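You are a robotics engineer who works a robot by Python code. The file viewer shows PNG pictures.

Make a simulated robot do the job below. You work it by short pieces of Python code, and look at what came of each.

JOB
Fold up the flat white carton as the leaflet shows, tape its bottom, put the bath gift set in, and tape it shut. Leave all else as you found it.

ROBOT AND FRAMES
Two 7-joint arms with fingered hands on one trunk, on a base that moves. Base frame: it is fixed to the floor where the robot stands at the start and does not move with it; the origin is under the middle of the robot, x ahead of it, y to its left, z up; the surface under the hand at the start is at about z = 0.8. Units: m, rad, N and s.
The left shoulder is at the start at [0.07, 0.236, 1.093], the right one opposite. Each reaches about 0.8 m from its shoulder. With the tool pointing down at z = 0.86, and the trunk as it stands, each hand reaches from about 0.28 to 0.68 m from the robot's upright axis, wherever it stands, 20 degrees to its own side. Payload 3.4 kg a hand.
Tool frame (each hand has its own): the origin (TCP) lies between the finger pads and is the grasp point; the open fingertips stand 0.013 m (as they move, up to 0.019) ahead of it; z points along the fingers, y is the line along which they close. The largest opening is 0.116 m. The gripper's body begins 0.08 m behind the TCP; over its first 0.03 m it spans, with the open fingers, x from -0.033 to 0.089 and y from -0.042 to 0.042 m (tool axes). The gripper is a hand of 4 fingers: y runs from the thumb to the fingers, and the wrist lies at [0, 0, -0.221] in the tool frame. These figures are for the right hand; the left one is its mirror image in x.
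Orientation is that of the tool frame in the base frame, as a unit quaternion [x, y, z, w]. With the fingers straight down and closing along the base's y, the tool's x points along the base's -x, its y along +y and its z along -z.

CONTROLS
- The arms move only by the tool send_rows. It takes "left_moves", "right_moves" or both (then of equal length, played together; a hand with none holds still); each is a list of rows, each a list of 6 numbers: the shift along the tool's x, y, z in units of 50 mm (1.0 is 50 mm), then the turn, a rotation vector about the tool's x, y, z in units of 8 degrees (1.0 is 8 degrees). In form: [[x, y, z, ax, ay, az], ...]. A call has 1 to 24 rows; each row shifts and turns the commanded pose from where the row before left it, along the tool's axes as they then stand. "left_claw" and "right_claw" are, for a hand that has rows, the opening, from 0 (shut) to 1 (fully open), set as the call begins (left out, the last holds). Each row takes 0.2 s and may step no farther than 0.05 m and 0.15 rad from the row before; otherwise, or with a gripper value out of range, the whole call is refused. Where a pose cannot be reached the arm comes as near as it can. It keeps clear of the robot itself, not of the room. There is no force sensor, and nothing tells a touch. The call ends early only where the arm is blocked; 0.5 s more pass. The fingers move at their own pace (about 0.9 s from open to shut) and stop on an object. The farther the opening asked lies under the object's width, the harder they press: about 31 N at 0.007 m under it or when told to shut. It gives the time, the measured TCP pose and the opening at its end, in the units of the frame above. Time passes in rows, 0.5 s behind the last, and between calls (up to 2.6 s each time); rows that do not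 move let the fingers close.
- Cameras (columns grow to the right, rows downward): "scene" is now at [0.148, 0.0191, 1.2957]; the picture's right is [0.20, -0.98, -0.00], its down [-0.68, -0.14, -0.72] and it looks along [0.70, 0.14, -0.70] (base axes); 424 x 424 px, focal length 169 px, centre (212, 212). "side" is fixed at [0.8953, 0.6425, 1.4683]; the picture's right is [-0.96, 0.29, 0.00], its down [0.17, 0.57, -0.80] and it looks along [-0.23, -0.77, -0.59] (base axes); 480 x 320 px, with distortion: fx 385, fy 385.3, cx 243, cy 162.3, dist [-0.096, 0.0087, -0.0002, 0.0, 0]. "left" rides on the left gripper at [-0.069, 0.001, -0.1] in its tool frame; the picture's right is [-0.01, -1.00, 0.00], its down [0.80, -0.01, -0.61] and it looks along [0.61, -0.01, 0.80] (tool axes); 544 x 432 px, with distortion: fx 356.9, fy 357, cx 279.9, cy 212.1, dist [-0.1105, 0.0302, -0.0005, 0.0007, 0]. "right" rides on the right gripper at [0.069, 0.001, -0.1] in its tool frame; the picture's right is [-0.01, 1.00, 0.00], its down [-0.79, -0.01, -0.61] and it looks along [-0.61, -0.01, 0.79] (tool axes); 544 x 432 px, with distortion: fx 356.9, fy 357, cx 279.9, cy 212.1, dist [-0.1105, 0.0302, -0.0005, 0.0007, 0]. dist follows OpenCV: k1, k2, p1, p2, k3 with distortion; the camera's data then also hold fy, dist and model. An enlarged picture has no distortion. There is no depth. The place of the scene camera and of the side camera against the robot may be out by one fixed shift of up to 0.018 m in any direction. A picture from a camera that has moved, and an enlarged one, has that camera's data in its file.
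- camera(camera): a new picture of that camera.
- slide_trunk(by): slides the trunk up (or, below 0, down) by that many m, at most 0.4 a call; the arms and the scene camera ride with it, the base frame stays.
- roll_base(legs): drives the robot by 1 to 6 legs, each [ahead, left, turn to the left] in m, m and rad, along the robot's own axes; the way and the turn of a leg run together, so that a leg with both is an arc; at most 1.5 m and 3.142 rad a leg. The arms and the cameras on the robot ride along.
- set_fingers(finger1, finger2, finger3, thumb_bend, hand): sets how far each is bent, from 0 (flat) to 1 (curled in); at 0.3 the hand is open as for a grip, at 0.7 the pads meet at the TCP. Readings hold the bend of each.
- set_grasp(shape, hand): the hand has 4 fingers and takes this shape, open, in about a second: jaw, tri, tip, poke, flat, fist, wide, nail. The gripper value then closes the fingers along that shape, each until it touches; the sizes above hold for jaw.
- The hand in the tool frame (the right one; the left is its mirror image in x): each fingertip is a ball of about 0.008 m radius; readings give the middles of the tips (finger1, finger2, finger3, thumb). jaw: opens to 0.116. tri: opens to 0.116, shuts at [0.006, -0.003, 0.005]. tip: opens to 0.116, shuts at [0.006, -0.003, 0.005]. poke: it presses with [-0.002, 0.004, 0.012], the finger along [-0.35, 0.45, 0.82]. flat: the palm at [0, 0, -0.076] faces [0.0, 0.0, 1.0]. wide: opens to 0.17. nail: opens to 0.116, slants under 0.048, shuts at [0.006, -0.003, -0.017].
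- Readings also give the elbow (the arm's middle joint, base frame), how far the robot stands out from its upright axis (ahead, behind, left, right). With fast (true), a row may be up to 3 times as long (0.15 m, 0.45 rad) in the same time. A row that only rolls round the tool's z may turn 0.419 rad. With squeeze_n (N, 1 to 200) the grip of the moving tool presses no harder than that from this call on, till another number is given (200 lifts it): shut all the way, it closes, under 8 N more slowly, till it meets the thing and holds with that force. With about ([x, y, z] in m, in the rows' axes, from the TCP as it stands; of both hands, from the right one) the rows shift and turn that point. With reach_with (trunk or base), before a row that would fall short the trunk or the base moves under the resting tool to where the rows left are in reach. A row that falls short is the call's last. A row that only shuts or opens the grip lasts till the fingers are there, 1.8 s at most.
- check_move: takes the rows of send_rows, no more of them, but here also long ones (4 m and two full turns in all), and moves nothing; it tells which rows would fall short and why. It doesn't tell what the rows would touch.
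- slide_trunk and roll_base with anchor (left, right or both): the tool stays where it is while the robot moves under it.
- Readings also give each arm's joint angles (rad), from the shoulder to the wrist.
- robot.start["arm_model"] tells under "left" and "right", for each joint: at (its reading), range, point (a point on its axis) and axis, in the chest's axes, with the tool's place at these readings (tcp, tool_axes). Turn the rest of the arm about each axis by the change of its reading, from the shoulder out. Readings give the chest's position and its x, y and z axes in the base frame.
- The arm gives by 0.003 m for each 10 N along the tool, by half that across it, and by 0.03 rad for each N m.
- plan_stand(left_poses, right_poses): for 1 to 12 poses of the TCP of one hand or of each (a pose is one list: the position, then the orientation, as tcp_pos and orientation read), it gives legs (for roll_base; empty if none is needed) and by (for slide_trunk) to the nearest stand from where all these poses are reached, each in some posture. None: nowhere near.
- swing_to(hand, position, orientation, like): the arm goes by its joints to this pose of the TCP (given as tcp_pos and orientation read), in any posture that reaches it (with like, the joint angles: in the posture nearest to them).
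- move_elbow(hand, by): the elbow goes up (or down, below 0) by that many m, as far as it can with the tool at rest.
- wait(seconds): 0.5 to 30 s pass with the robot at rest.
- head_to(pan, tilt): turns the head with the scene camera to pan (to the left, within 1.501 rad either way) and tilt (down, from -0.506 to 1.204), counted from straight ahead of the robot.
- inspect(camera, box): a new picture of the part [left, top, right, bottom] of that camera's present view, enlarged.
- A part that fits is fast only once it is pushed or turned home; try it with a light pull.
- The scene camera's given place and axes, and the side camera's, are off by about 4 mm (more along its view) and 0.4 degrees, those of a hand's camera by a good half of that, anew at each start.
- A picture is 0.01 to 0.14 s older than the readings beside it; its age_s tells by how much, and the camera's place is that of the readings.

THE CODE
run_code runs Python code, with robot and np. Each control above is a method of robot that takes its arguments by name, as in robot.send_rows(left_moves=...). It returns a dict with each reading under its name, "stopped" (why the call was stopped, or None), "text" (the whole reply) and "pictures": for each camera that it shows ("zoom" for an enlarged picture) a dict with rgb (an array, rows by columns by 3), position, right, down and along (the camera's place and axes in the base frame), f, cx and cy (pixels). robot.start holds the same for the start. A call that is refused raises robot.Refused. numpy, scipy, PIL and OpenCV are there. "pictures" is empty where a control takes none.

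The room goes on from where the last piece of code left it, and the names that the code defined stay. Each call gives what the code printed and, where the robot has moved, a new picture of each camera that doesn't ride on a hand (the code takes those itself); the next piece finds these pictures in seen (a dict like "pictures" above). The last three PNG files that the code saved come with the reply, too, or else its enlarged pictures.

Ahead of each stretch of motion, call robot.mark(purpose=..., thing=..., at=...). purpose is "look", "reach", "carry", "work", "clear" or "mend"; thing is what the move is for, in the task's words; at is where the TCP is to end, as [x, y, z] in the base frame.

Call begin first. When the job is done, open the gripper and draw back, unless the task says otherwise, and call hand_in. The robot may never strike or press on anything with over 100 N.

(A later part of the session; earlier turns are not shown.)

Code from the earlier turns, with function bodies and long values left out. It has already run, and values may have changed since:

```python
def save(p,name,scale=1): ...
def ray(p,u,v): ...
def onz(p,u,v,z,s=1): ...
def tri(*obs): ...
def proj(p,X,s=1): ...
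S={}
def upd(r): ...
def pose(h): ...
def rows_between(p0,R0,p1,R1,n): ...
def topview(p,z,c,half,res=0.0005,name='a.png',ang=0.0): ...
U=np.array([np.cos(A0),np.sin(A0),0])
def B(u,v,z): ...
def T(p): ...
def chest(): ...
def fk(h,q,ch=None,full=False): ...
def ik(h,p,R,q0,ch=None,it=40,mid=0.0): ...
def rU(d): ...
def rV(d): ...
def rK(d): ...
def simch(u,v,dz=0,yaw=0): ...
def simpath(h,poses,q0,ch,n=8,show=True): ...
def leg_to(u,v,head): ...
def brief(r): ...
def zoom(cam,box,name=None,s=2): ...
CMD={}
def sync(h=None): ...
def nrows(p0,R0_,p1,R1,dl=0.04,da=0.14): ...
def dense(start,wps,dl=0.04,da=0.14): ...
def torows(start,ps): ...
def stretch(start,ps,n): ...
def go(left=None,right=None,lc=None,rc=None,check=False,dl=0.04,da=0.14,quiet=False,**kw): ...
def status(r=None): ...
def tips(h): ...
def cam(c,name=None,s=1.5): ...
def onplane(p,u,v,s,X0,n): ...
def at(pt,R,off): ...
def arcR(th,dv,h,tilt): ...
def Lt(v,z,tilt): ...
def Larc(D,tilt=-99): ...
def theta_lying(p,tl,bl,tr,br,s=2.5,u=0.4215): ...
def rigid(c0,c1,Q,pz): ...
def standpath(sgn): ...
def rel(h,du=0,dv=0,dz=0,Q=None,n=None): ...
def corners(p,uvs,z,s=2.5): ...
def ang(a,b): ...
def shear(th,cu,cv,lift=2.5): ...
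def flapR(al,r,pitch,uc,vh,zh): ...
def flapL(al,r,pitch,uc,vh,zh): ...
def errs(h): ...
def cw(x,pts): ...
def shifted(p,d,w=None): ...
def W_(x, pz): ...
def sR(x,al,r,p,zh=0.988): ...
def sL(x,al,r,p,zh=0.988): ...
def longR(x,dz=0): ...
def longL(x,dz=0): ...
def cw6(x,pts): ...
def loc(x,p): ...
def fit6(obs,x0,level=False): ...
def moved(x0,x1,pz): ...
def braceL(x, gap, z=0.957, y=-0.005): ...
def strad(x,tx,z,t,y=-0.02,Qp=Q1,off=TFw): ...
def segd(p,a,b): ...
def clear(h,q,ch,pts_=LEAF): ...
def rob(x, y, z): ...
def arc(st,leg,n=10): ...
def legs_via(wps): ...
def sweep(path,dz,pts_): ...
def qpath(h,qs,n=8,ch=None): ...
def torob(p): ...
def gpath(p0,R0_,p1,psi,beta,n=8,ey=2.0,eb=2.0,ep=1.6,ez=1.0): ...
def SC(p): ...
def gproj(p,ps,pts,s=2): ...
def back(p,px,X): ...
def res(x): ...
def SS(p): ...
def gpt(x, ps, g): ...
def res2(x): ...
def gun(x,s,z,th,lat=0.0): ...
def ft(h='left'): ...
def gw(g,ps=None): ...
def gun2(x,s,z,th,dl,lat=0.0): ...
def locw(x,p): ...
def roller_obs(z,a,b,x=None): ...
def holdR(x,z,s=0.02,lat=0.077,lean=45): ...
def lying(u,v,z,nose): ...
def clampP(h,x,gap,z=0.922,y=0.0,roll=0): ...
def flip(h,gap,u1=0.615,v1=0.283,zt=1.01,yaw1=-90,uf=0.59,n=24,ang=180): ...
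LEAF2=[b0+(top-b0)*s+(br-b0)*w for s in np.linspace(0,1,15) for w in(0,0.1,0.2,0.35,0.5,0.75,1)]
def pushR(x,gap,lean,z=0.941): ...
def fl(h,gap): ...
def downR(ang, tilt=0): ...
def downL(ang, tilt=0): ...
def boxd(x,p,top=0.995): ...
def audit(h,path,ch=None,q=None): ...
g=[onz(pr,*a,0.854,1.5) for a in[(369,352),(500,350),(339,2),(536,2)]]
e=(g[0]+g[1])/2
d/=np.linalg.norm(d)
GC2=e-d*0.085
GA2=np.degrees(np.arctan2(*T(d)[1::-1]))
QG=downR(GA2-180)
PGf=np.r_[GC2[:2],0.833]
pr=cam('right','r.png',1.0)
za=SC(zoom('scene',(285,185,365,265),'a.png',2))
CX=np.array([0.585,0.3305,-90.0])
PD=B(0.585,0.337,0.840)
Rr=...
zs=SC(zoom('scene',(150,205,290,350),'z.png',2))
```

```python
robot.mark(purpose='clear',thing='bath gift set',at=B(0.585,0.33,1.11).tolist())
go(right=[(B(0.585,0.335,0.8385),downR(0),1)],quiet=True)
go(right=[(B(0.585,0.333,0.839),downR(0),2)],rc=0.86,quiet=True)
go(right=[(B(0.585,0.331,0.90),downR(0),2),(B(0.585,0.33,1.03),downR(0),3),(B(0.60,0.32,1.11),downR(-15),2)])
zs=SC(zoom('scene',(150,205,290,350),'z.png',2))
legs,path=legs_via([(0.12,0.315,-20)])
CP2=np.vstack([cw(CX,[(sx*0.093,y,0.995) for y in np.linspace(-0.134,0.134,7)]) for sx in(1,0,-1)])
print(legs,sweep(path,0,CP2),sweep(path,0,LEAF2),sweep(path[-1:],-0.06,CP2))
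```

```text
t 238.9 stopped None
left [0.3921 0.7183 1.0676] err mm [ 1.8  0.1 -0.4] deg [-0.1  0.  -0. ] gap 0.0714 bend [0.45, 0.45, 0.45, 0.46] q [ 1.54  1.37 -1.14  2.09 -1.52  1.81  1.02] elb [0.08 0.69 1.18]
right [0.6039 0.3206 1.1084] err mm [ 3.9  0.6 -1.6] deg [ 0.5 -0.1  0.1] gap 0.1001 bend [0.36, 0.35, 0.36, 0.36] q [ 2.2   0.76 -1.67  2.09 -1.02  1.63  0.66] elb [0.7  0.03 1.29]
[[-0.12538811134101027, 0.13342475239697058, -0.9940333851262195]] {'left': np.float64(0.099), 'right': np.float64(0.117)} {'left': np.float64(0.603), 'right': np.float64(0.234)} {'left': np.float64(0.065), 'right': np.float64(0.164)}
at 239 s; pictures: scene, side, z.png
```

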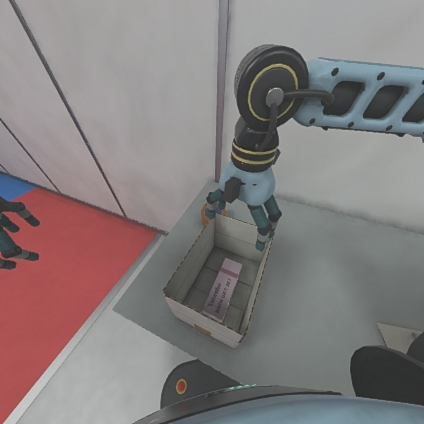

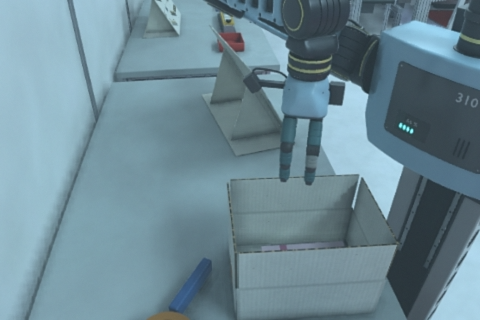

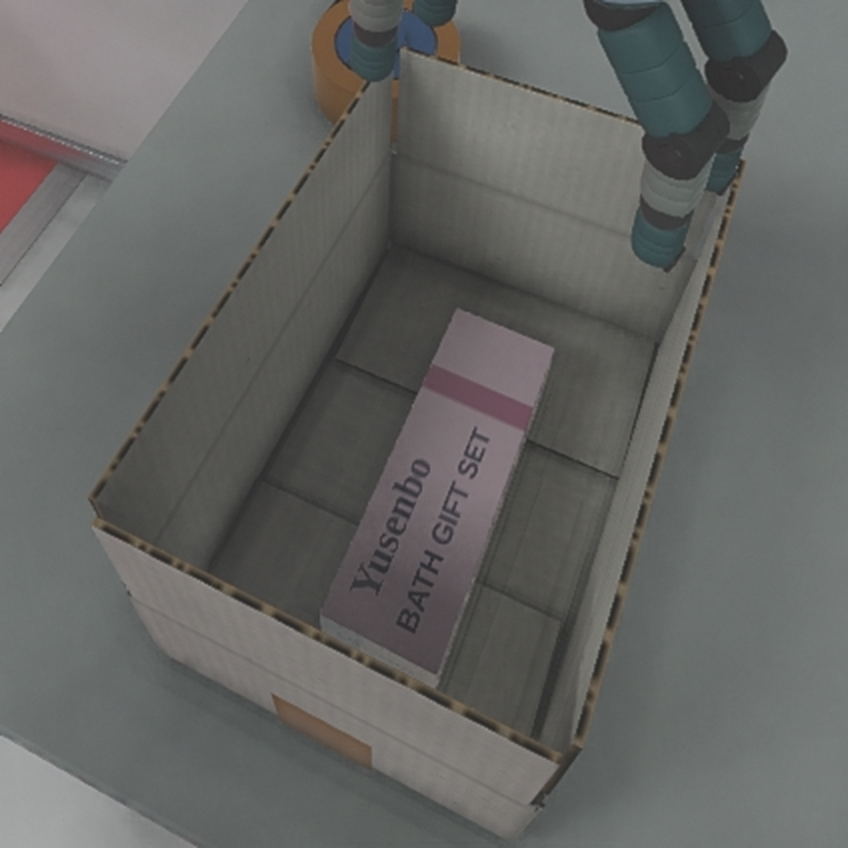

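```python
robot.mark(purpose='reach',thing='carton top short flaps',at=B(0.40,0.33,0.975).tolist())
r=upd(robot.roll_base(legs=legs))
r=upd(robot.slide_trunk(by=-0.05));sync();brief(r)
zs=SC(zoom('scene',(20,190,190,360),'z.png',2))
```

```text
t 243.2 stopped None
left [0.6235 0.4832 1.0174] gap 0.0714 q [1.55, 1.368, -1.155, 2.096, -1.518, 1.81, 1.021] elbow [0.43 0.74 1.13]
right [0.4058 0.0898 1.058 ] gap 0.1001 q [2.199, 0.754, -1.674, 2.093, -1.019, 1.627, 0.665] elbow [ 0.22 -0.15  1.25]
base [0.1184 0.316 ] -20.2 chest z 1.1218
at 243 s; pictures: scene, side, z.png
```

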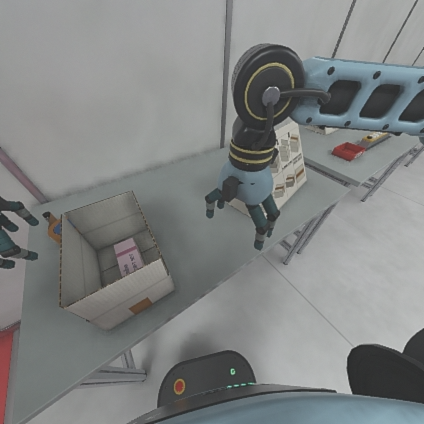

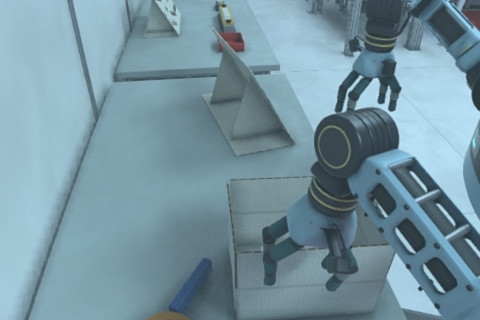

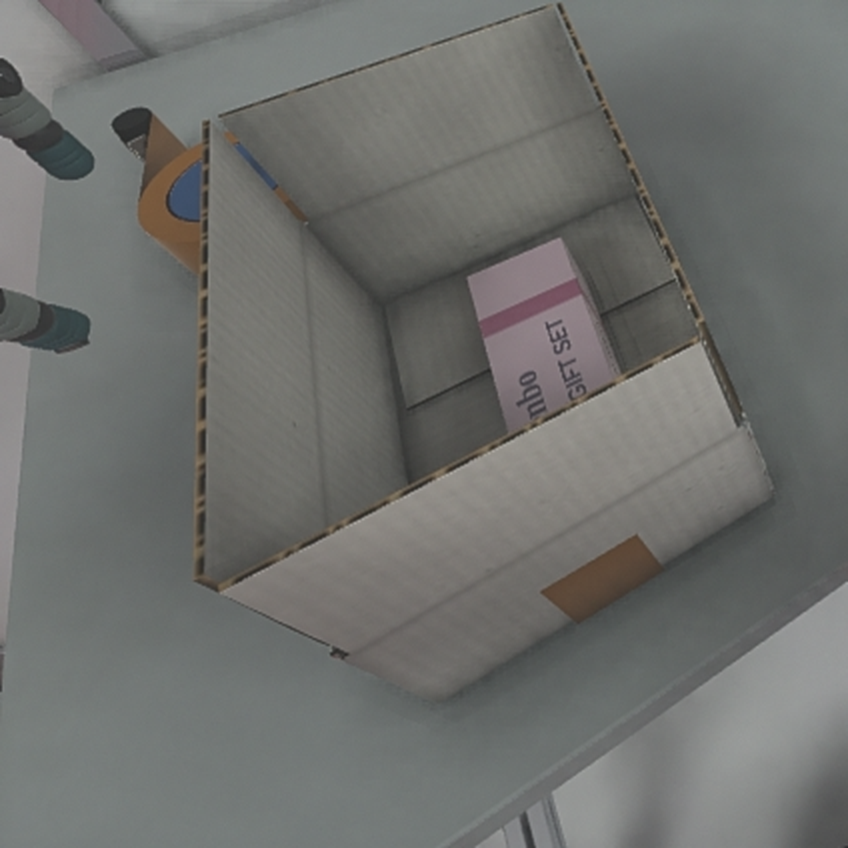

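```python
for a,zz in[((197,580),0.993),((205,122),0.993),((562,4),0.993),((703,322),0.993),((219,590),0.990),((698,341),0.990),((219,116),0.990),((345,657),0.901),((738,426),0.901),((308,222),0.901),((604,106),0.901),((443,702),0.8),((774,491),0.8),((541,593),0.852),((637,534),0.852),((467,276),0.86),((560,238),0.86)]: print(a,zz,T(onz(zs,*a,zz,2)))
print(np.round(proj(zs,[B(*t) for t in tips('left')],2)))
f=[((-0.093,-0.129,0.993),(197,580)),((-0.093,0.129,0.993),(205,122)),((0.093,0.129,0.993),(562,4)),((-0.087,-0.1335,0.901),(345,657)),((0.087,-0.1335,0.901),(738,426)),((-0.093,-0.1335,0.8),(443,702)),((0.093,-0.1335,0.8),(774,491))]
x6=fit6([(zs,2,f)],np.r_[CX,0,0,0],level=True)
```

```text
(197, 580) 0.993 [0.4538 0.4264 0.993 ]
(205, 122) 0.993 [0.708  0.4266 0.993 ]
(562, 4) 0.993 [0.714  0.2435 0.993 ]
(703, 322) 0.993 [0.4602 0.2442 0.993 ]
(219, 590) 0.99 [0.4482 0.4215 0.99  ]
(698, 341) 0.99 [0.4546 0.249  0.99  ]
(219, 116) 0.99 [0.7137 0.4219 0.99  ]
(345, 657) 0.901 [0.4476 0.4234 0.901 ]
(738, 426) 0.901 [0.4565 0.2471 0.901 ]
(308, 222) 0.901 [0.7109 0.4229 0.901 ]
(604, 106) 0.901 [0.7187 0.2435 0.901 ]
(443, 702) 0.8 [0.4501 0.4251 0.8   ]
(774, 491) 0.8 [0.4601 0.2422 0.8   ]
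(541, 593) 0.852 [0.4521 0.3597 0.852 ]
(637, 534) 0.852 [0.4547 0.3116 0.852 ]
(467, 276) 0.86 [0.6581 0.3572 0.86  ]
(560, 238) 0.86 [0.6579 0.3002 0.86  ]
[[-53. 375.]
 [ 68. 333.]
 [ 74. 165.]
 [-31. 195.]]
[  0.5868   0.3364 -89.4189  -0.0031   0.0006  -0.002 ] [ -0.1  -2.5  -5.5  -1.   -1.6   2.3   6.3 -11.4   0.9   7.7  -4.3   0.4   4.9  10.6]
at 243 s; pictures: none, as the robot has not moved
```

```python
CX=np.array([0.584,0.335,-90.0])
def sfl(h,al,gap=0.0,lean=0.0,half=0.0437,r0=0.074,dz=0.0):
    sg=-1 if h=='right' else 1;a=np.radians(al);r=r0-0.008*a
    s=sg*(0.131-r*np.sin(a)+(0.010+gap)*np.cos(a));z=0.901+r*np.cos(a)+(0.010+gap)*np.sin(a)+dz
    Q=rK(2.0)*rV(lean)*downR(-90)
    return (cw(CX,(sg*0.012,s,z))[0]-Q.apply([0,sg*half,0.006]),Q)
ALs=[12,26,40,54,68,82,96,106,112]
Ra=[(B(0.385,0.25,1.01),rK(6)*sfl('right',0,0,6)[1]),sfl('right',0,0.008,6)]
La=[(B(0.775,0.45,1.03),sfl('left',0,0,-6)[1]),sfl('left',0,0.012,-6,dz=0.02),sfl('left',0,0.012,-6)]
Rf=[sfl('right',a,0,6*(1-a/112))+(1,) for a in ALs];Lf=[sfl('left',a,0,-6)+(1,) for a in ALs]
audit('right',Ra+Rf[::3]);audit('left',La+Lf[::3])
go(left=La+Lf,right=Ra+Rf,check=True)
```

```text
right [(np.float64(0.0), 0.4, 0.0), (np.float64(0.0), 0.406, 0.0), (np.float64(0.0), 0.402, 0.0), (np.float64(0.0), 0.39, 0.0), (np.float64(0.0), 0.378, 0.0)] [ 1.98 -0.25 -1.86  1.49 -1.1   1.25  1.22]
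left [(np.float64(0.015), 0.579, 0.0), (np.float64(0.0), 0.457, 0.0), (np.float64(0.0), 0.457, 0.0), (np.float64(0.0), 0.45, 0.0), (np.float64(0.0), 0.443, 0.0), (np.float64(0.0), 0.441, 0.0)] [ 1.47  0.74 -1.4   1.56 -1.74  1.64  1.19]
18 rows: every row is in reach
left fingertips at the last pose, as now bent (base frame): [[0.711, 0.205, 0.891], [0.705, 0.168, 0.891], [0.791, 0.154, 0.9], [0.797, 0.19, 0.901]]
right fingertips at the last pose, as now bent (base frame): [[0.467, 0.236, 0.89], [0.473, 0.274, 0.89], [0.587, 0.255, 0.89], [0.581, 0.218, 0.891]]
at 243 s; pictures: scene, side
```

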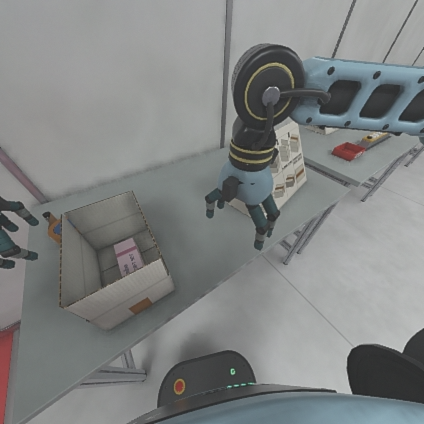

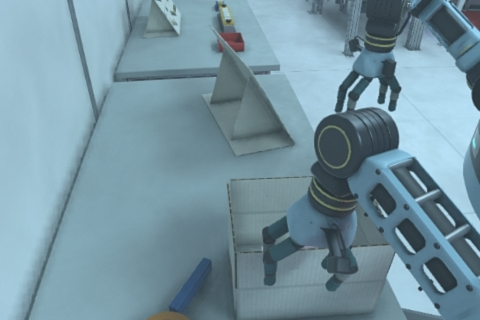

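```python
Ra=[(B(0.385,0.26,1.035),rK(6)*sfl('right',0,0,6)[1]),sfl('right',0,0.012,6,dz=0.02),sfl('right',0,0.010,6)]
La=[(B(0.775,0.45,1.04),sfl('left',0,0,-6)[1]),sfl('left',0,0.013,-6,dz=0.025),sfl('left',0,0.011,-6)]
go(left=La,right=Ra,rc=0.62)
print(tips('left'),tips('right'))
z=zoom('side',(170,110,460,320),'z2.png',2)
pl=cam('left','l.png',1);pr=cam('right','r.png',1)
```

```text
t 246.1 stopped None
left [0.78   0.3237 0.9858] err mm [ 1.2 -0.8  0.3] deg [-0.1  0.1 -0.1] gap 0.0714 bend [0.45, 0.45, 0.45, 0.46] q [ 1.58  0.5  -1.27  1.03 -1.8   1.77  0.87] elb [0.54 0.53 1.13]
right [0.3921 0.3451 0.9863] err mm [ 1.9 -0.4  0.8] deg [-0.2  0.3 -0.1] gap 0.0722 bend [0.45, 0.46, 0.45, 0.45] q [ 2.17 -0.15 -1.69  1.71 -0.89  1.34  1.33] elb [0.33 0.06 1.27]
[[0.7361 0.3412 0.9763]
 [0.7373 0.303  0.9762]
 [0.8255 0.3066 0.9851]
 [0.8234 0.3429 0.9865]] [[0.3486 0.3244 0.9859]
 [0.3479 0.3626 0.9866]
 [0.4342 0.3654 0.9767]
 [0.4358 0.3286 0.9767]]
at 246 s; pictures: scene, side, z2.png, l.png, r.png
```

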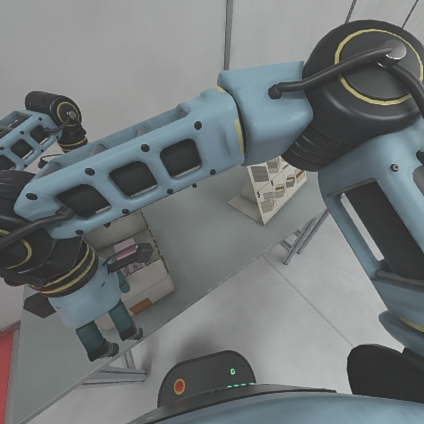

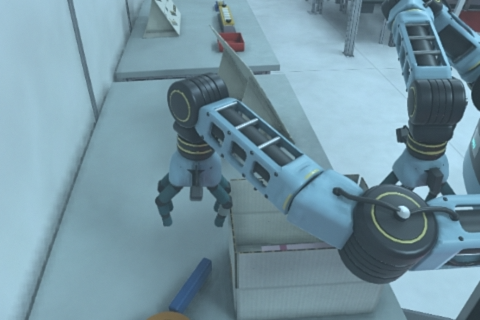

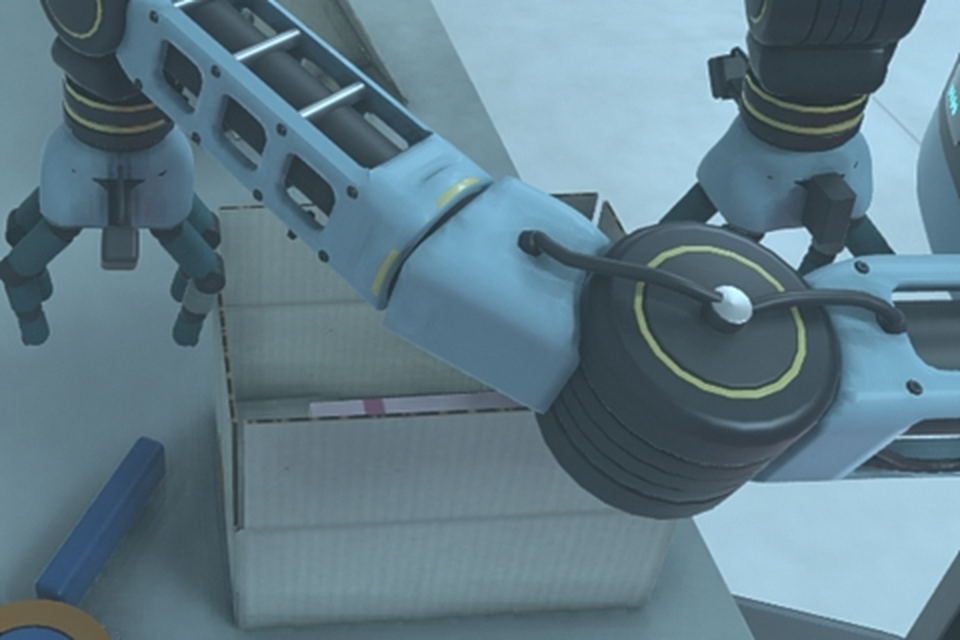

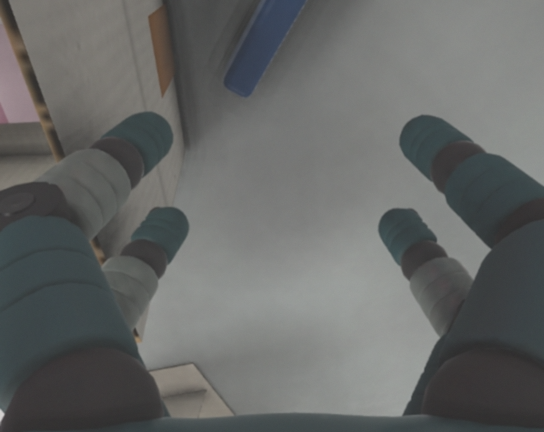

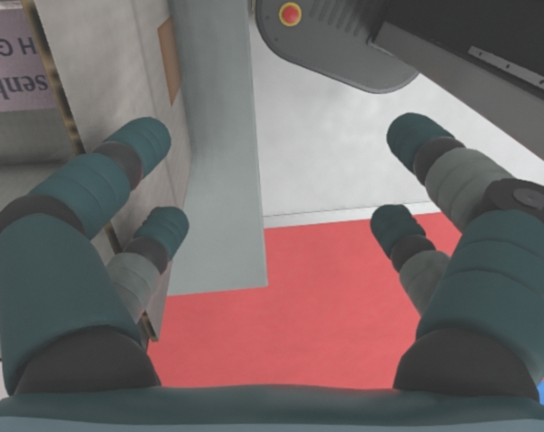

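```python
robot.mark(purpose='work',thing='carton top short flaps',at=Rf[-1][0].tolist())
go(left=[sfl('left',0,0,-6)+(1,)]+Lf,right=[sfl('right',0,0,6)+(1,)]+Rf)
print(tips('left'),tips('right'))
z=zoom('side',(170,110,460,320),'z2.png',2)
pl=cam('left','l.png',1);pr=cam('right','r.png',1)
```

```text
t 248.8 stopped None
left [0.6996 0.3242 0.9003] err mm [-0.3 -0.3  1.4] deg [-0.2  0.3 -0. ] gap 0.0723 bend [0.44, 0.44, 0.45, 0.46] q [ 1.37  0.73 -1.29  1.56 -1.82  1.67  1.18] elb [0.53 0.59 1.08]
right [0.4673 0.3452 0.8934] err mm [ 0.1 -0.3 -1. ] deg [-0.1 -0.3 -0.1] gap 0.0409 bend [0.59, 0.59, 0.57, 0.55] q [ 2.02 -0.27 -1.91  1.54 -1.09  1.16  1.25] elb [0.36 0.08 1.22]
[[0.6538 0.3419 0.8919]
 [0.6547 0.3036 0.8919]
 [0.7452 0.3071 0.8994]
 [0.7429 0.3435 0.9008]] [[0.4423 0.3246 0.8891]
 [0.4418 0.3635 0.8894]
 [0.4936 0.3641 0.8894]
 [0.4964 0.3273 0.8893]]
at 249 s; pictures: scene, side, z2.png, l.png, r.png
```

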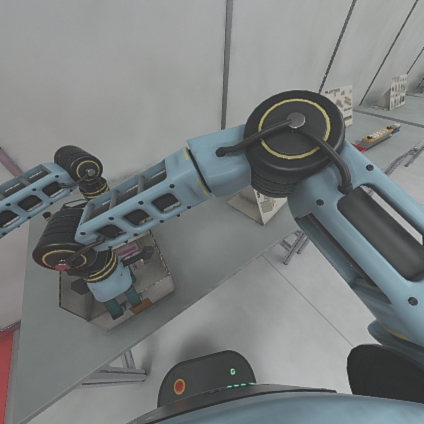

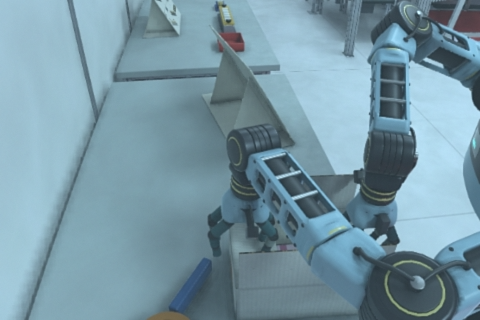

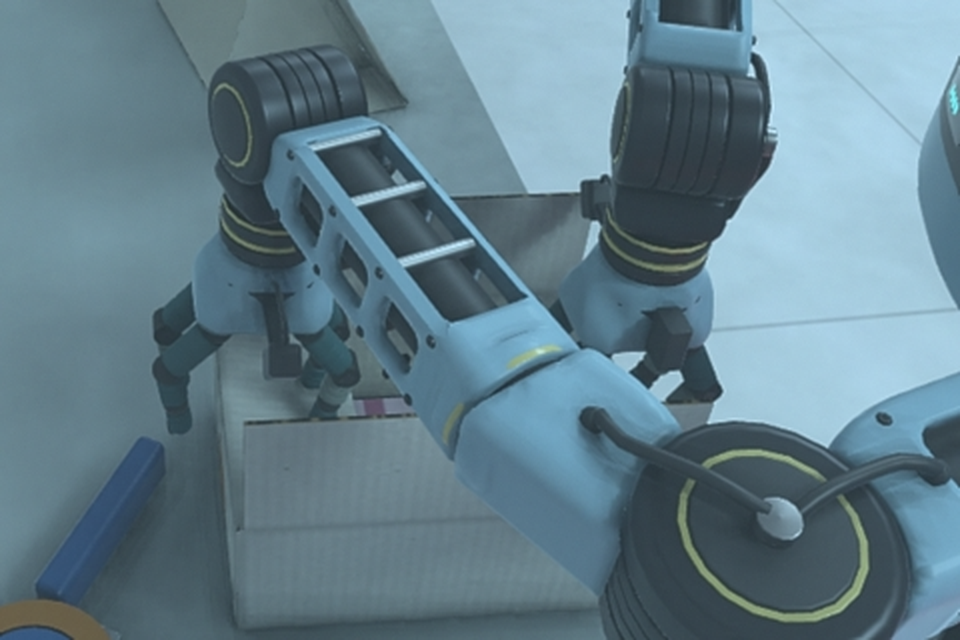

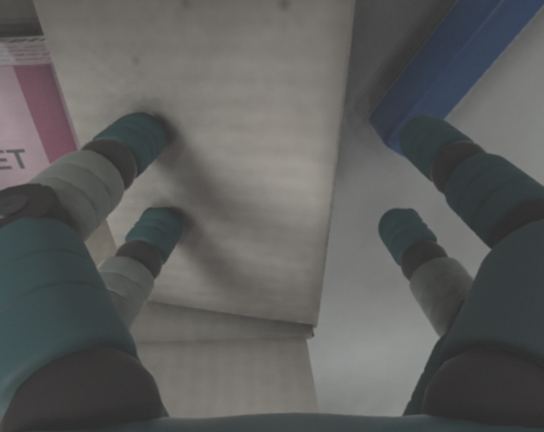

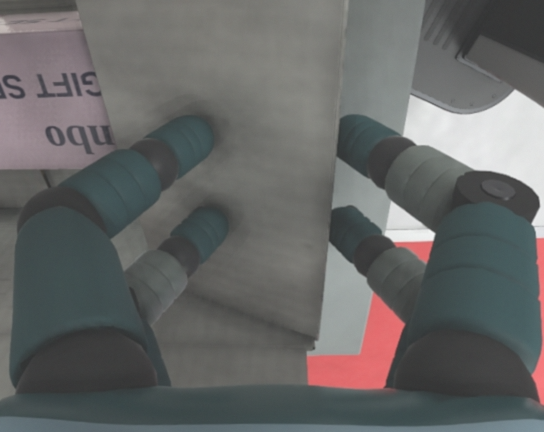

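```python
QHo=rK(1)*rU(-8)*downR(-90)
def holdS(z,lat=0.021): return (cw(CX,(lat,0,z))[0]-QHo.apply([-0.019,0,0.005]),QHo)
def lfl(h,al,r,lean,gap=0.0,s=0.0,x=None,dz=0.0):
    x=CX if x is None else x
    sg=1 if h=='right' else -1;a=np.radians(al)
    lat=sg*(0.0915-r*np.sin(a)+(0.010+gap)*np.cos(a));z=0.904+r*np.cos(a)+(0.010+gap)*np.sin(a)+dz
    Q=rK(x[2]+90)*rU(sg*lean)*downR(-90)
    return (cw(x,(lat,s,z))[0]-Q.apply([sg*0.019,0,0.005]),Q)
Rr=[(B(0.452,0.345,0.925),CMD['right'][1],2),(B(0.45,0.34,0.98),CMD['right'][1],2),(*holdS(0.975),6),(*holdS(0.975),3)]
La=[(B(0.71,0.325,0.93),CMD['left'][1],2),(B(0.73,0.335,0.99),CMD['left'][1],2),(B(0.72,0.41,1.04),rU(-14)*downR(-90),3),(B(0.65,0.48,1.02),rU(-35)*downR(-90),3),(*lfl('left',0,0.066,55,0.022),3)]
audit('right',Rr);audit('left',La)
print(T(La[-1][0]))
go(left=La,right=Rr,check=True)
```

```text
right [(np.float64(0.0), 0.39, 0.0), (np.float64(0.0), 0.403, 0.0), (np.float64(0.0), 0.375, 0.001), (np.float64(0.0), 0.375, 0.001)] [ 1.79 -0.39 -1.58  0.84 -1.44  1.74  0.85]
left [(np.float64(0.0), 0.443, 0.0), (np.float64(0.0), 0.457, 0.0), (np.float64(0.027), 0.532, 0.0), (np.float64(0.038), 0.598, 0.0), (np.float64(0.009), 0.577, 0.0)] [ 1.11  1.85 -1.2   2.09 -0.58  1.    0.26]
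[0.584  0.4517 0.9884]
13 rows: every row is in reach
left fingertips at the last pose, as now bent (base frame): [[0.619, 0.344, 0.972], [0.614, 0.322, 1.003], [0.702, 0.304, 1.002], [0.707, 0.325, 0.973]]
right fingertips at the last pose, as now bent (base frame): [[0.603, 0.159, 0.982], [0.61, 0.196, 0.977], [0.661, 0.187, 0.977], [0.655, 0.149, 0.982]]
at 249 s; pictures: scene, side
```

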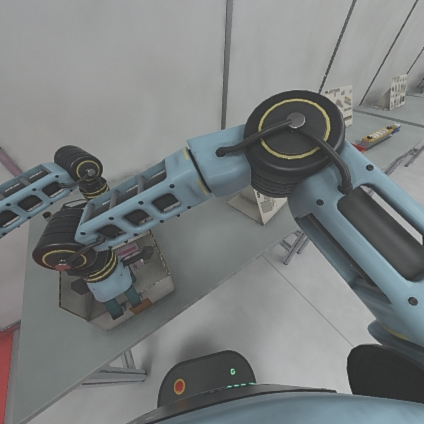

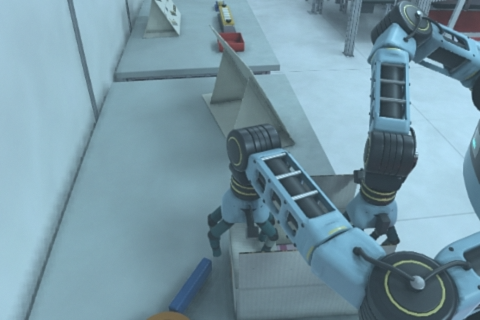

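```python
QHo=rK(1)*rU(-6)*downR(-90)
Rr[2]=(*holdS(0.975),6);Rr[3]=(*holdS(0.972),3)
robot.mark(purpose='reach',thing='carton top flaps',at=Rr[-1][0].tolist())
go(left=La,right=Rr,rc=1.0)
print(tips('right'))
zs=SC(zoom('scene',(20,170,200,350),'z.png',2))
pr=cam('right','r.png',1.5)
```

```text
t 253.0 stopped None
left [0.5846 0.4511 0.991 ] err mm [ 0.6 -0.6  2.6] deg [0.1 0.2 0.3] gap 0.0715 bend [0.46, 0.45, 0.45, 0.46] q [ 1.09  1.86 -1.18  2.1  -0.57  1.    0.28] elb [0.32 0.78 1.16]
right [0.5846 0.295  0.9803] err mm [ 0.3 -0.7  1.3] deg [ 0.   0.2 -0. ] gap 0.116 bend [0.3, 0.3, 0.3, 0.3] q [ 1.88 -0.35 -1.71  0.89 -1.26  1.64  0.85] elb [0.37 0.1  1.19]
[[0.5196 0.2739 0.9772]
 [0.5179 0.3118 0.9733]
 [0.65   0.3145 0.973 ]
 [0.6506 0.2765 0.9776]]
at 253 s; pictures: scene, side, z.png, r.png
```

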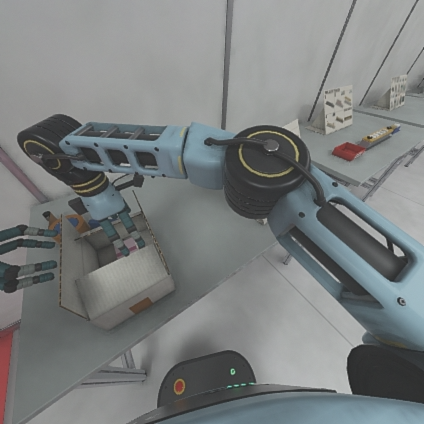

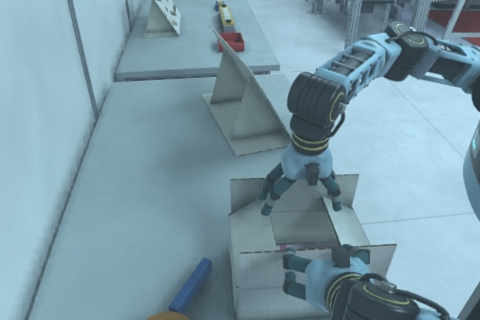

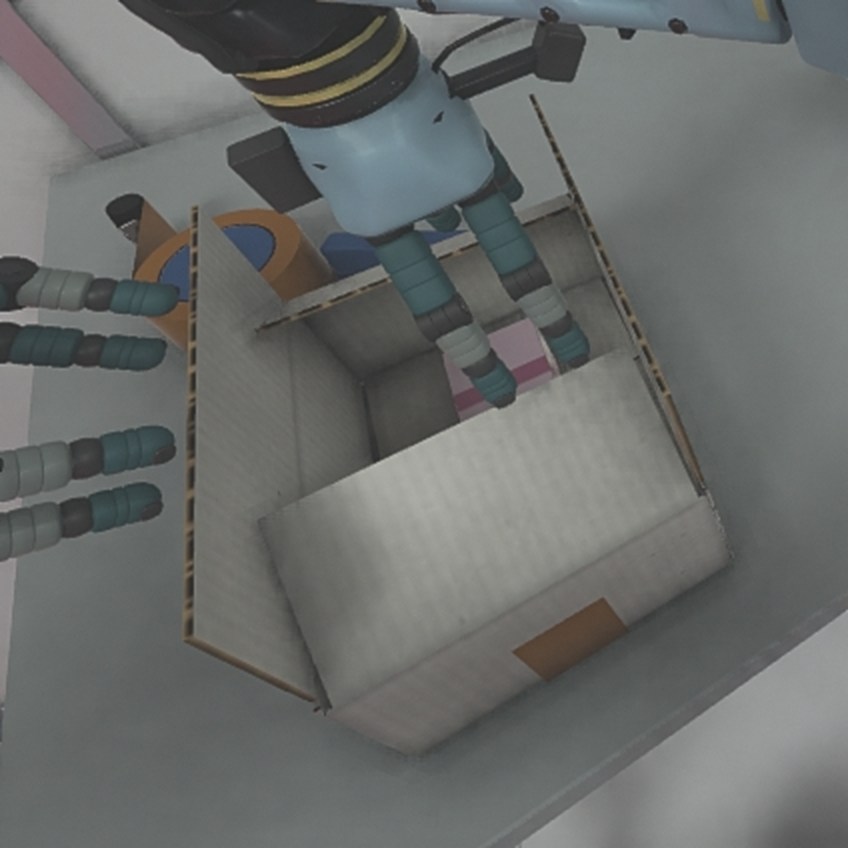

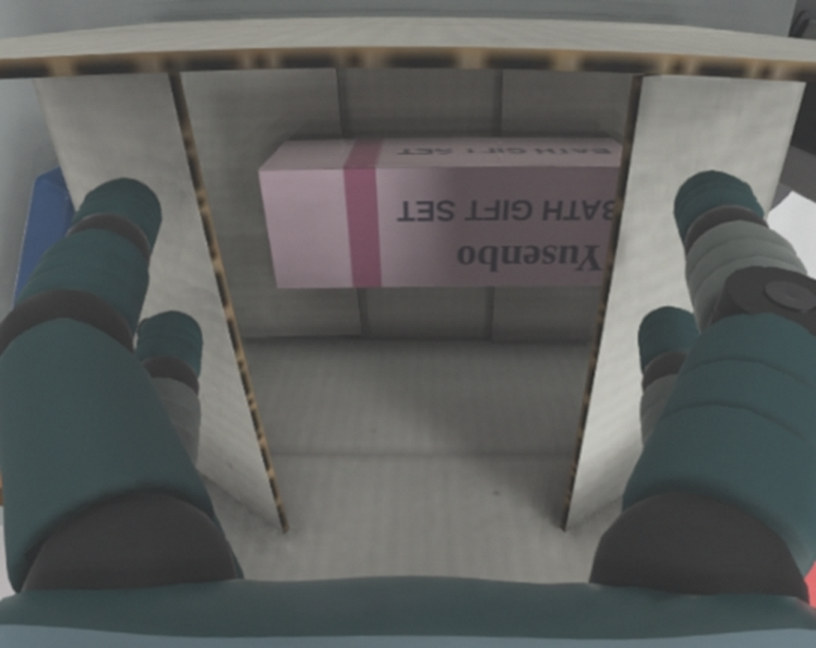

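```python
for a in[(232,320),(598,320)]: print(T(onz(pr,*a,0.95,1.5)))
robot.mark(purpose='work',thing='carton top flaps',at=lfl('left',55,0.056,42)[0].tolist())
go(right=[(*holdS(0.945),1),(*holdS(0.906),3)],left=[(*lfl('left',0,0.066,55,0.004),4)])
print(tips('right'))
Lf=[lfl('left',a,0.066-0.008*np.radians(a)*0.8,55-13*a/55)+(1,) for a in(5,17,30,43,55)]
go(left=Lf,check=True)
zs=SC(zoom('scene',(20,170,200,350),'z.png',2))
pr=cam('right','r.png',1.5)
```

```text
[0.6427 0.3207 0.95  ]
[0.5319 0.3198 0.95  ]
t 254.4 stopped None
left [0.5832 0.4338 0.9904] err mm [-0.8  0.1  2. ] deg [-0.1  0.   0. ] gap 0.0716 bend [0.46, 0.45, 0.45, 0.46] q [ 1.09  1.83 -1.16  2.13 -0.6   0.96  0.32] elb [0.33 0.78 1.15]
right [0.5835 0.2962 0.9143] err mm [-0.8  0.5  1.3] deg [0.2 0.2 0.1] gap 0.116 bend [0.3, 0.31, 0.3, 0.3] q [ 1.77 -0.34 -1.79  0.96 -1.31  1.53  0.89] elb [0.37 0.09 1.17]
[[0.5184 0.275  0.9111]
 [0.518  0.3138 0.9078]
 [0.6487 0.3165 0.9068]
 [0.6495 0.2778 0.9115]]
5 rows: every row is in reach
left fingertips at the last pose, as now bent (base frame): [[0.606, 0.268, 0.948], [0.6, 0.241, 0.973], [0.686, 0.224, 0.973], [0.692, 0.251, 0.949]]
at 254 s; pictures: scene, side, z.png, r.png
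```

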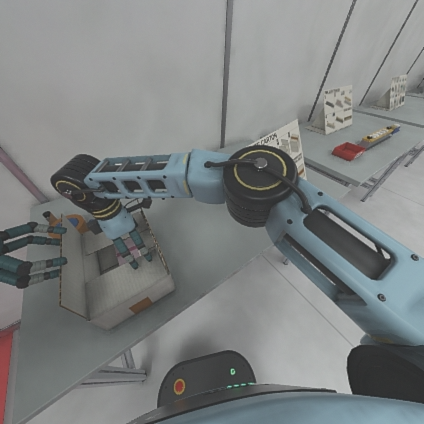

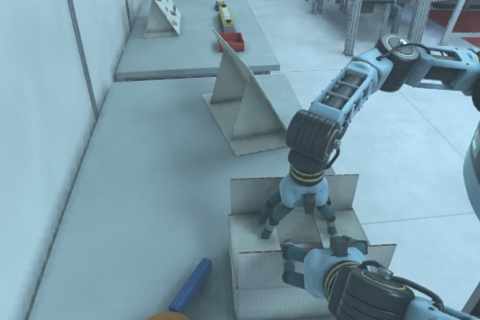

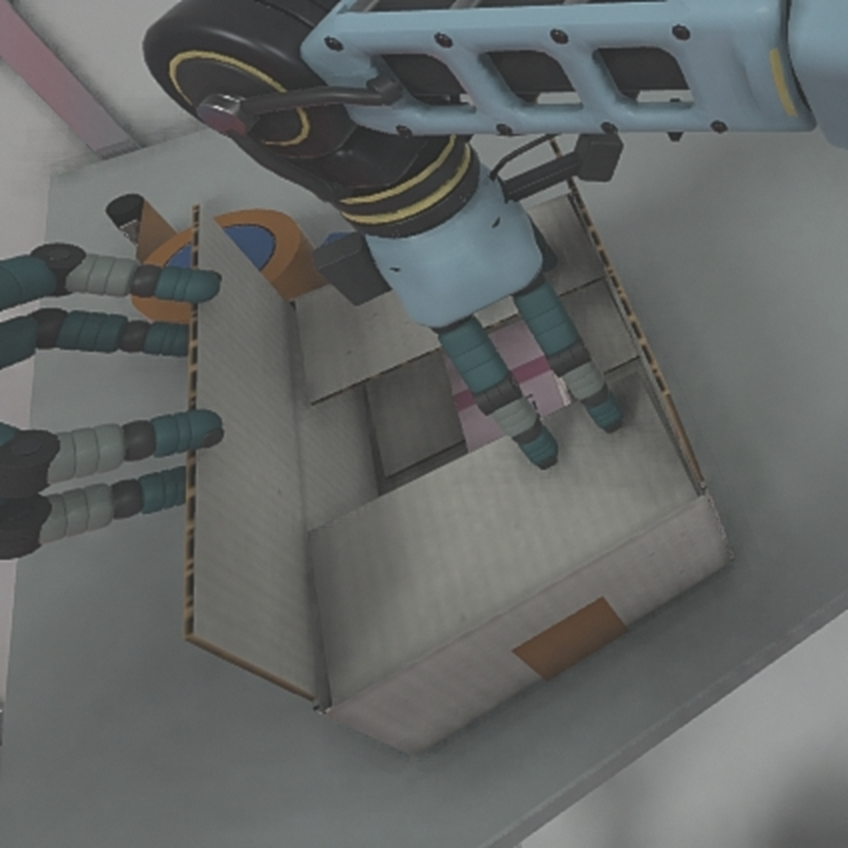

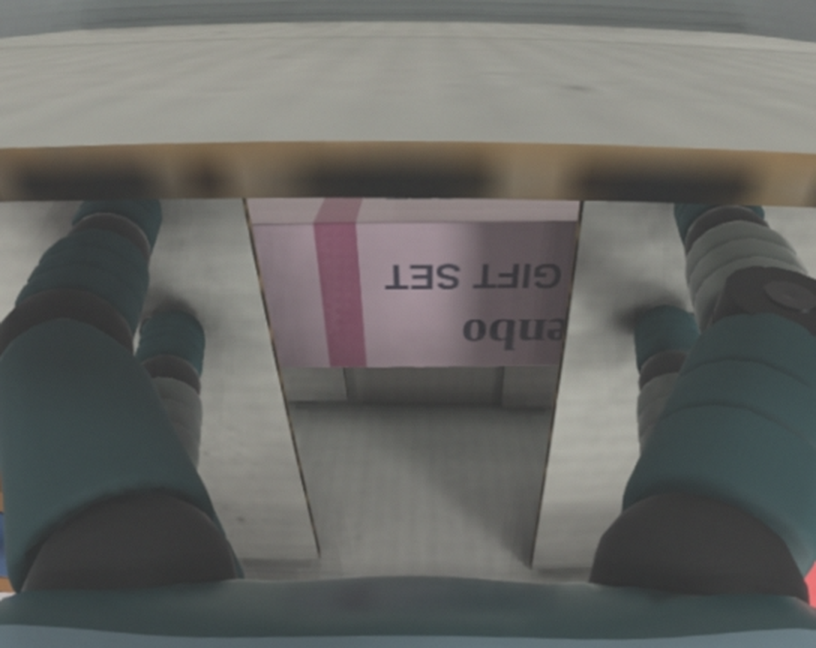

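```python
go(left=Lf)
print(tips('left'))
zs=SC(zoom('scene',(20,170,200,350),'z.png',2))
pr=cam('right','r.png',1.5)
```

```text
t 256.1 stopped None
left [0.5833 0.3729 0.9746] err mm [-0.7  0.5 11.6] deg [-0.1 -0.3  0.1] gap 0.0723 bend [0.45, 0.45, 0.45, 0.45] q [ 1.04  1.55 -0.98  2.19 -1.1   1.03  0.87] elb [0.39 0.76 1.12]
right [0.5839 0.293  0.9166] err mm [-0.4 -2.6  3.6] deg [ 0.2 -0.1 -0.1] gap 0.1157 bend [0.3, 0.29, 0.28, 0.3] q [ 1.77 -0.34 -1.79  0.96 -1.32  1.53  0.89] elb [0.37 0.1  1.16]
[[0.5398 0.3843 0.9582]
 [0.5387 0.3552 0.9839]
 [0.6279 0.3556 0.9833]
 [0.6284 0.3829 0.9592]]
at 256 s; pictures: scene, side, z.png, r.png
```

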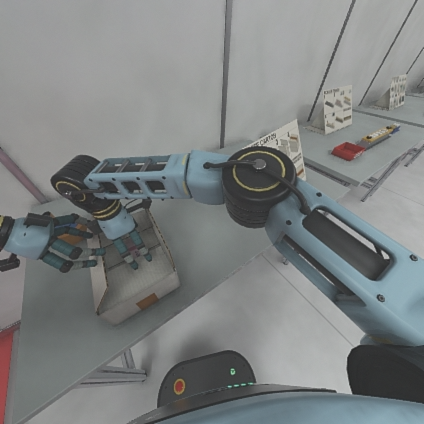

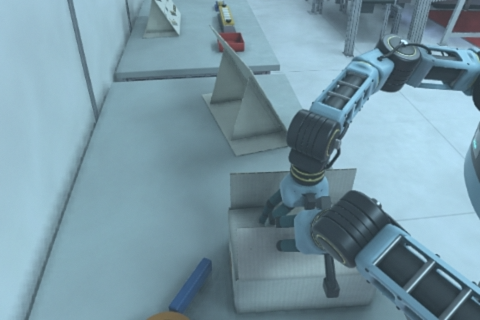

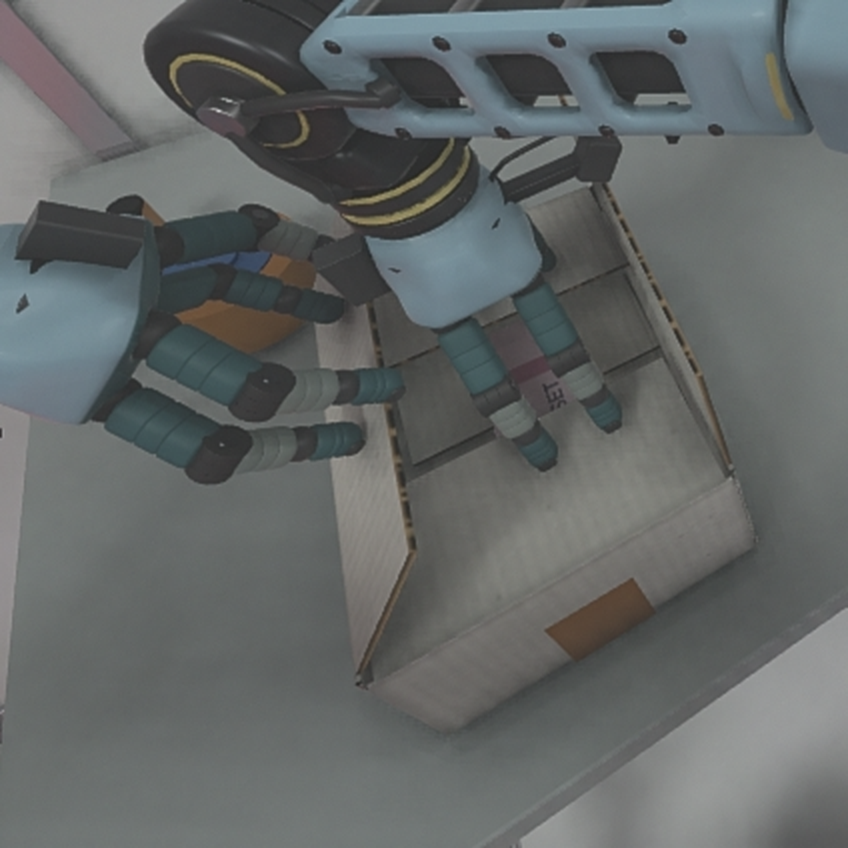

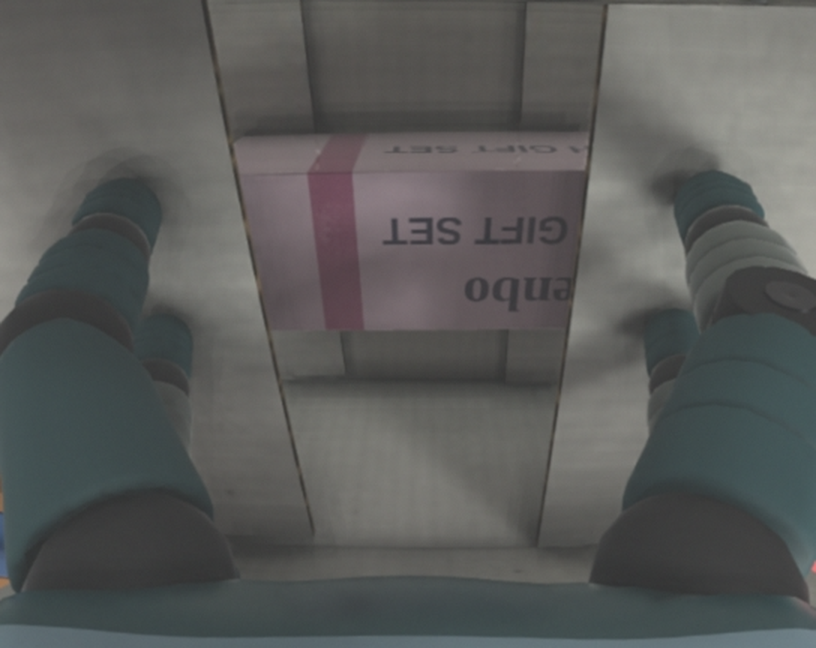

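```python
f=[((-0.0915,-0.1335,0.903),(361,685)),((0.0915,-0.128,0.903),(735,475)),((-0.093,-0.1355,0.8),(455,732)),((0.093,-0.128,0.8),(757,545)),((0.0915,0.1355,0.903),(598,186))]
for g,a in f: print(a,T(onz(zs,*a,g[2],2)))
print('before',[T(onz(zs,*a,g[2],2)) for (g,_),a in zip(f,[(321,710),(706,494),(417,756),(733,560),(572,197)])])
print('free corner',T(onplane(zs,414,550,2,B(0.455,0,0),U)))
robot.mark(purpose='mend',thing='carton top left flap',at=(CMD['left'][0]+[0,0,0.007]).tolist())
go(left=[rel('left',dz=0.007,n=1)])
print(tips('left'))
```

```text
(361, 685) [0.4493 0.4081 0.903 ]
(735, 475) [0.4542 0.2254 0.903 ]
(455, 732) [0.4503 0.4063 0.8   ]
(757, 545) [0.4572 0.2251 0.8   ]
(598, 186) [0.7131 0.2239 0.903 ]
before [array([0.4478, 0.4242, 0.903 ]), array([0.4523, 0.2426, 0.903 ]), array([0.4494, 0.4256, 0.8   ]), array([0.4565, 0.2417, 0.8   ]), array([0.7114, 0.2433, 0.903 ])]
free corner [0.455  0.3562 0.9757]
t 257.0 stopped None
left [0.5846 0.3744 0.9758] err mm [0.6 2.  5.8] deg [-0.1 -0.2 -0.1] gap 0.0744 bend [0.45, 0.45, 0.45, 0.43] q [ 1.05  1.55 -0.97  2.18 -1.09  1.04  0.88] elb [0.39 0.76 1.12]
right [0.585  0.2945 0.9147] err mm [ 0.7 -1.1  1.7] deg [ 0.1  0.  -0. ] gap 0.1157 bend [0.3, 0.29, 0.3, 0.3] q [ 1.77 -0.34 -1.79  0.96 -1.31  1.53  0.89] elb [0.37 0.09 1.16]
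[[0.5407 0.3851 0.9587]
 [0.5404 0.3577 0.9856]
 [0.6279 0.3575 0.9859]
 [0.6289 0.3847 0.96  ]]
at 257 s; pictures: scene, side
```

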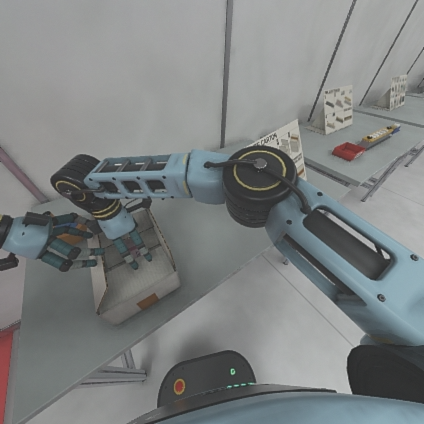

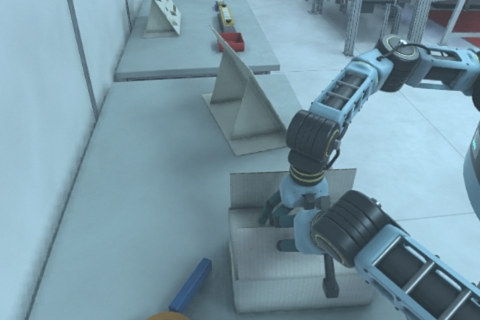

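```python
CX=np.array([0.585,0.3165,-90.2])
def rr(a): return 0.0575-0.008*np.radians(a-33)
print(T(CMD['left'][0]),T(lfl('left',34,rr(34),42,dz=-0.003)[0]))
robot.mark(purpose='work',thing='carton top long flaps',at=lfl('left',90,rr(90),42)[0].tolist())
go(left=[lfl('left',a,rr(a),42,dz=-0.003)+(1,) for a in(42,51)],right=[rel('right',dv=-0.002,n=2)])
print(tips('left'))
zs=SC(zoom('scene',(20,170,200,350),'z.png',2))
```

```text
[0.584  0.3724 0.97  ] [0.5852 0.3734 0.9706]
t 258.1 stopped None
left [0.5852 0.3614 0.9662] err mm [0.1 0.6 6.4] deg [-0.3 -0.   0.1] gap 0.0606 bend [0.51, 0.49, 0.49, 0.48] q [ 1.03  1.5  -0.98  2.18 -1.14  1.02  0.91] elb [0.4  0.75 1.11]
right [0.5829 0.2936 0.9149] err mm [-1.5 -0.   1.9] deg [0.2 0.1 0.1] gap 0.1155 bend [0.3, 0.3, 0.31, 0.3] q [ 1.77 -0.33 -1.79  0.97 -1.31  1.53  0.89] elb [0.37 0.09 1.16]
[[0.5498 0.3726 0.9507]
 [0.5476 0.3445 0.9762]
 [0.6237 0.3443 0.9759]
 [0.6257 0.3728 0.9501]]
at 258 s; pictures: scene, side, z.png
```

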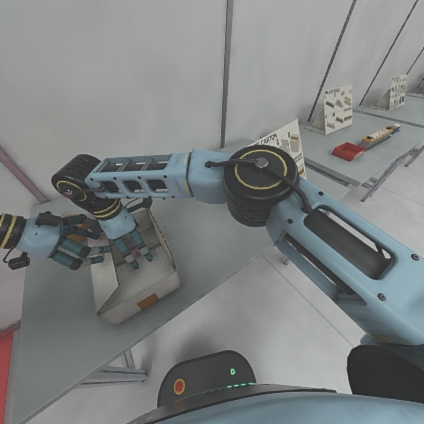

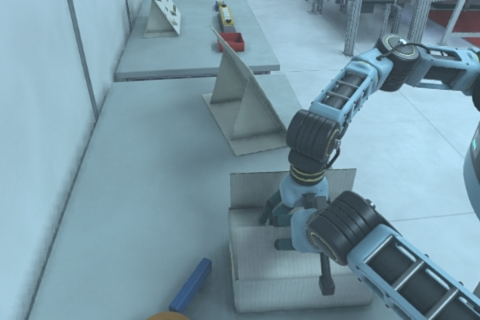

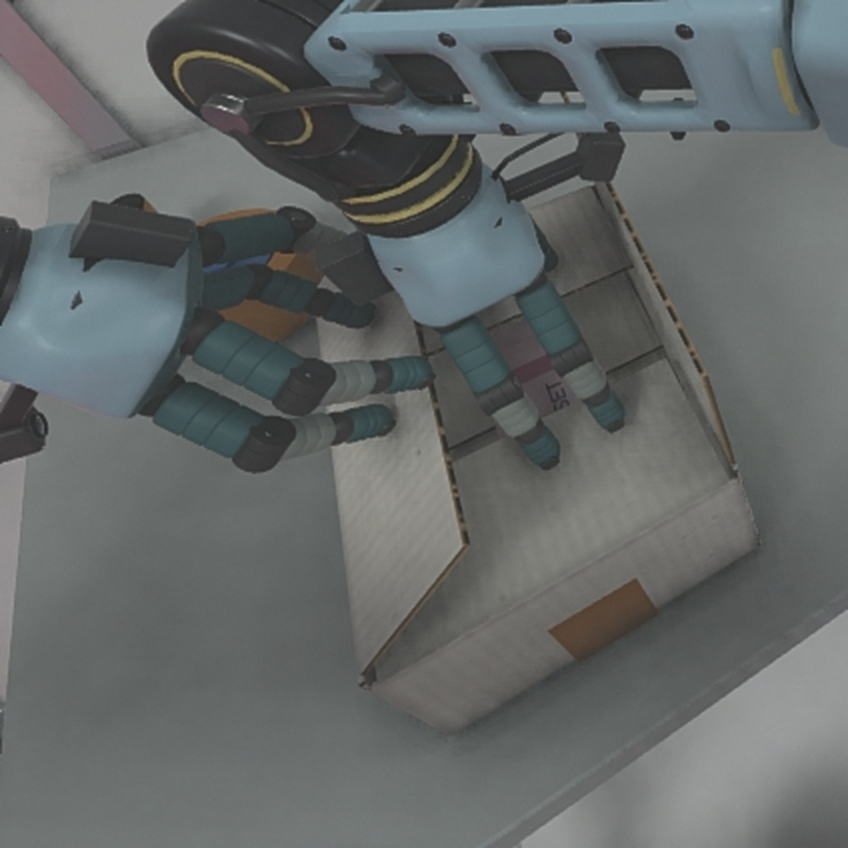

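```python
CX=np.array([0.585,0.3145,-90.2])
Rr=[(B(0.583,0.278,0.975),rU(-3)*downR(-90),2),(B(0.583,0.26,1.04),rU(8)*downR(-90),2),(B(0.585,0.205,1.045),rU(28)*downR(-90),3),(*lfl('right',0,0.068,50,0.012),3)]
p0=CMD['left']
La=[(*p0,3)]+[lfl('left',a,rr(a),42,dz=-0.002-0.004*(a-50)/40)+(1,) for a in(58,66,74,82,88,90,90)]
go(left=La,right=Rr,check=True)
go(left=La,right=Rr)
print(tips('left'),tips('right'))
zs=SC(zoom('scene',(30,180,210,360),'z.png',2))
```

```text
10 rows: every row is in reach
left fingertips at the last pose, as now bent (base frame): [[0.609, 0.241, 0.91], [0.602, 0.214, 0.936], [0.676, 0.199, 0.936], [0.684, 0.226, 0.91]]
right fingertips at the last pose, as now bent (base frame): [[0.548, 0.094, 0.973], [0.553, 0.118, 1.002], [0.681, 0.091, 1.002], [0.678, 0.067, 0.973]]
t 261.4 stopped None
left [0.5867 0.347  0.9299] err mm [1.6 1.3 5.5] deg [-0.2  0.   0.2] gap 0.0664 bend [0.49, 0.46, 0.47, 0.47] q [ 1.01  1.46 -1.08  2.18 -1.24  0.92  0.92] elb [0.41 0.74 1.1 ]
right [0.5849 0.2084 0.9906] err mm [ 0.3 -1.   0.8] deg [-0.  -0.  -0.3] gap 0.1156 bend [0.3, 0.3, 0.3, 0.3] q [ 1.45  0.44 -1.36  1.4  -0.97  1.22  0.51] elb [ 0.31 -0.11  1.09]
[[0.5472 0.3587 0.9135]
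 [0.5446 0.3301 0.9397]
 [0.6287 0.3297 0.9394]
 [0.6293 0.3583 0.9148]] [[0.5195 0.2006 0.9722]
 [0.5194 0.2243 1.0021]
 [0.6509 0.2235 1.0018]
 [0.6506 0.1989 0.973 ]]
at 261 s; pictures: scene, side, z.png
```

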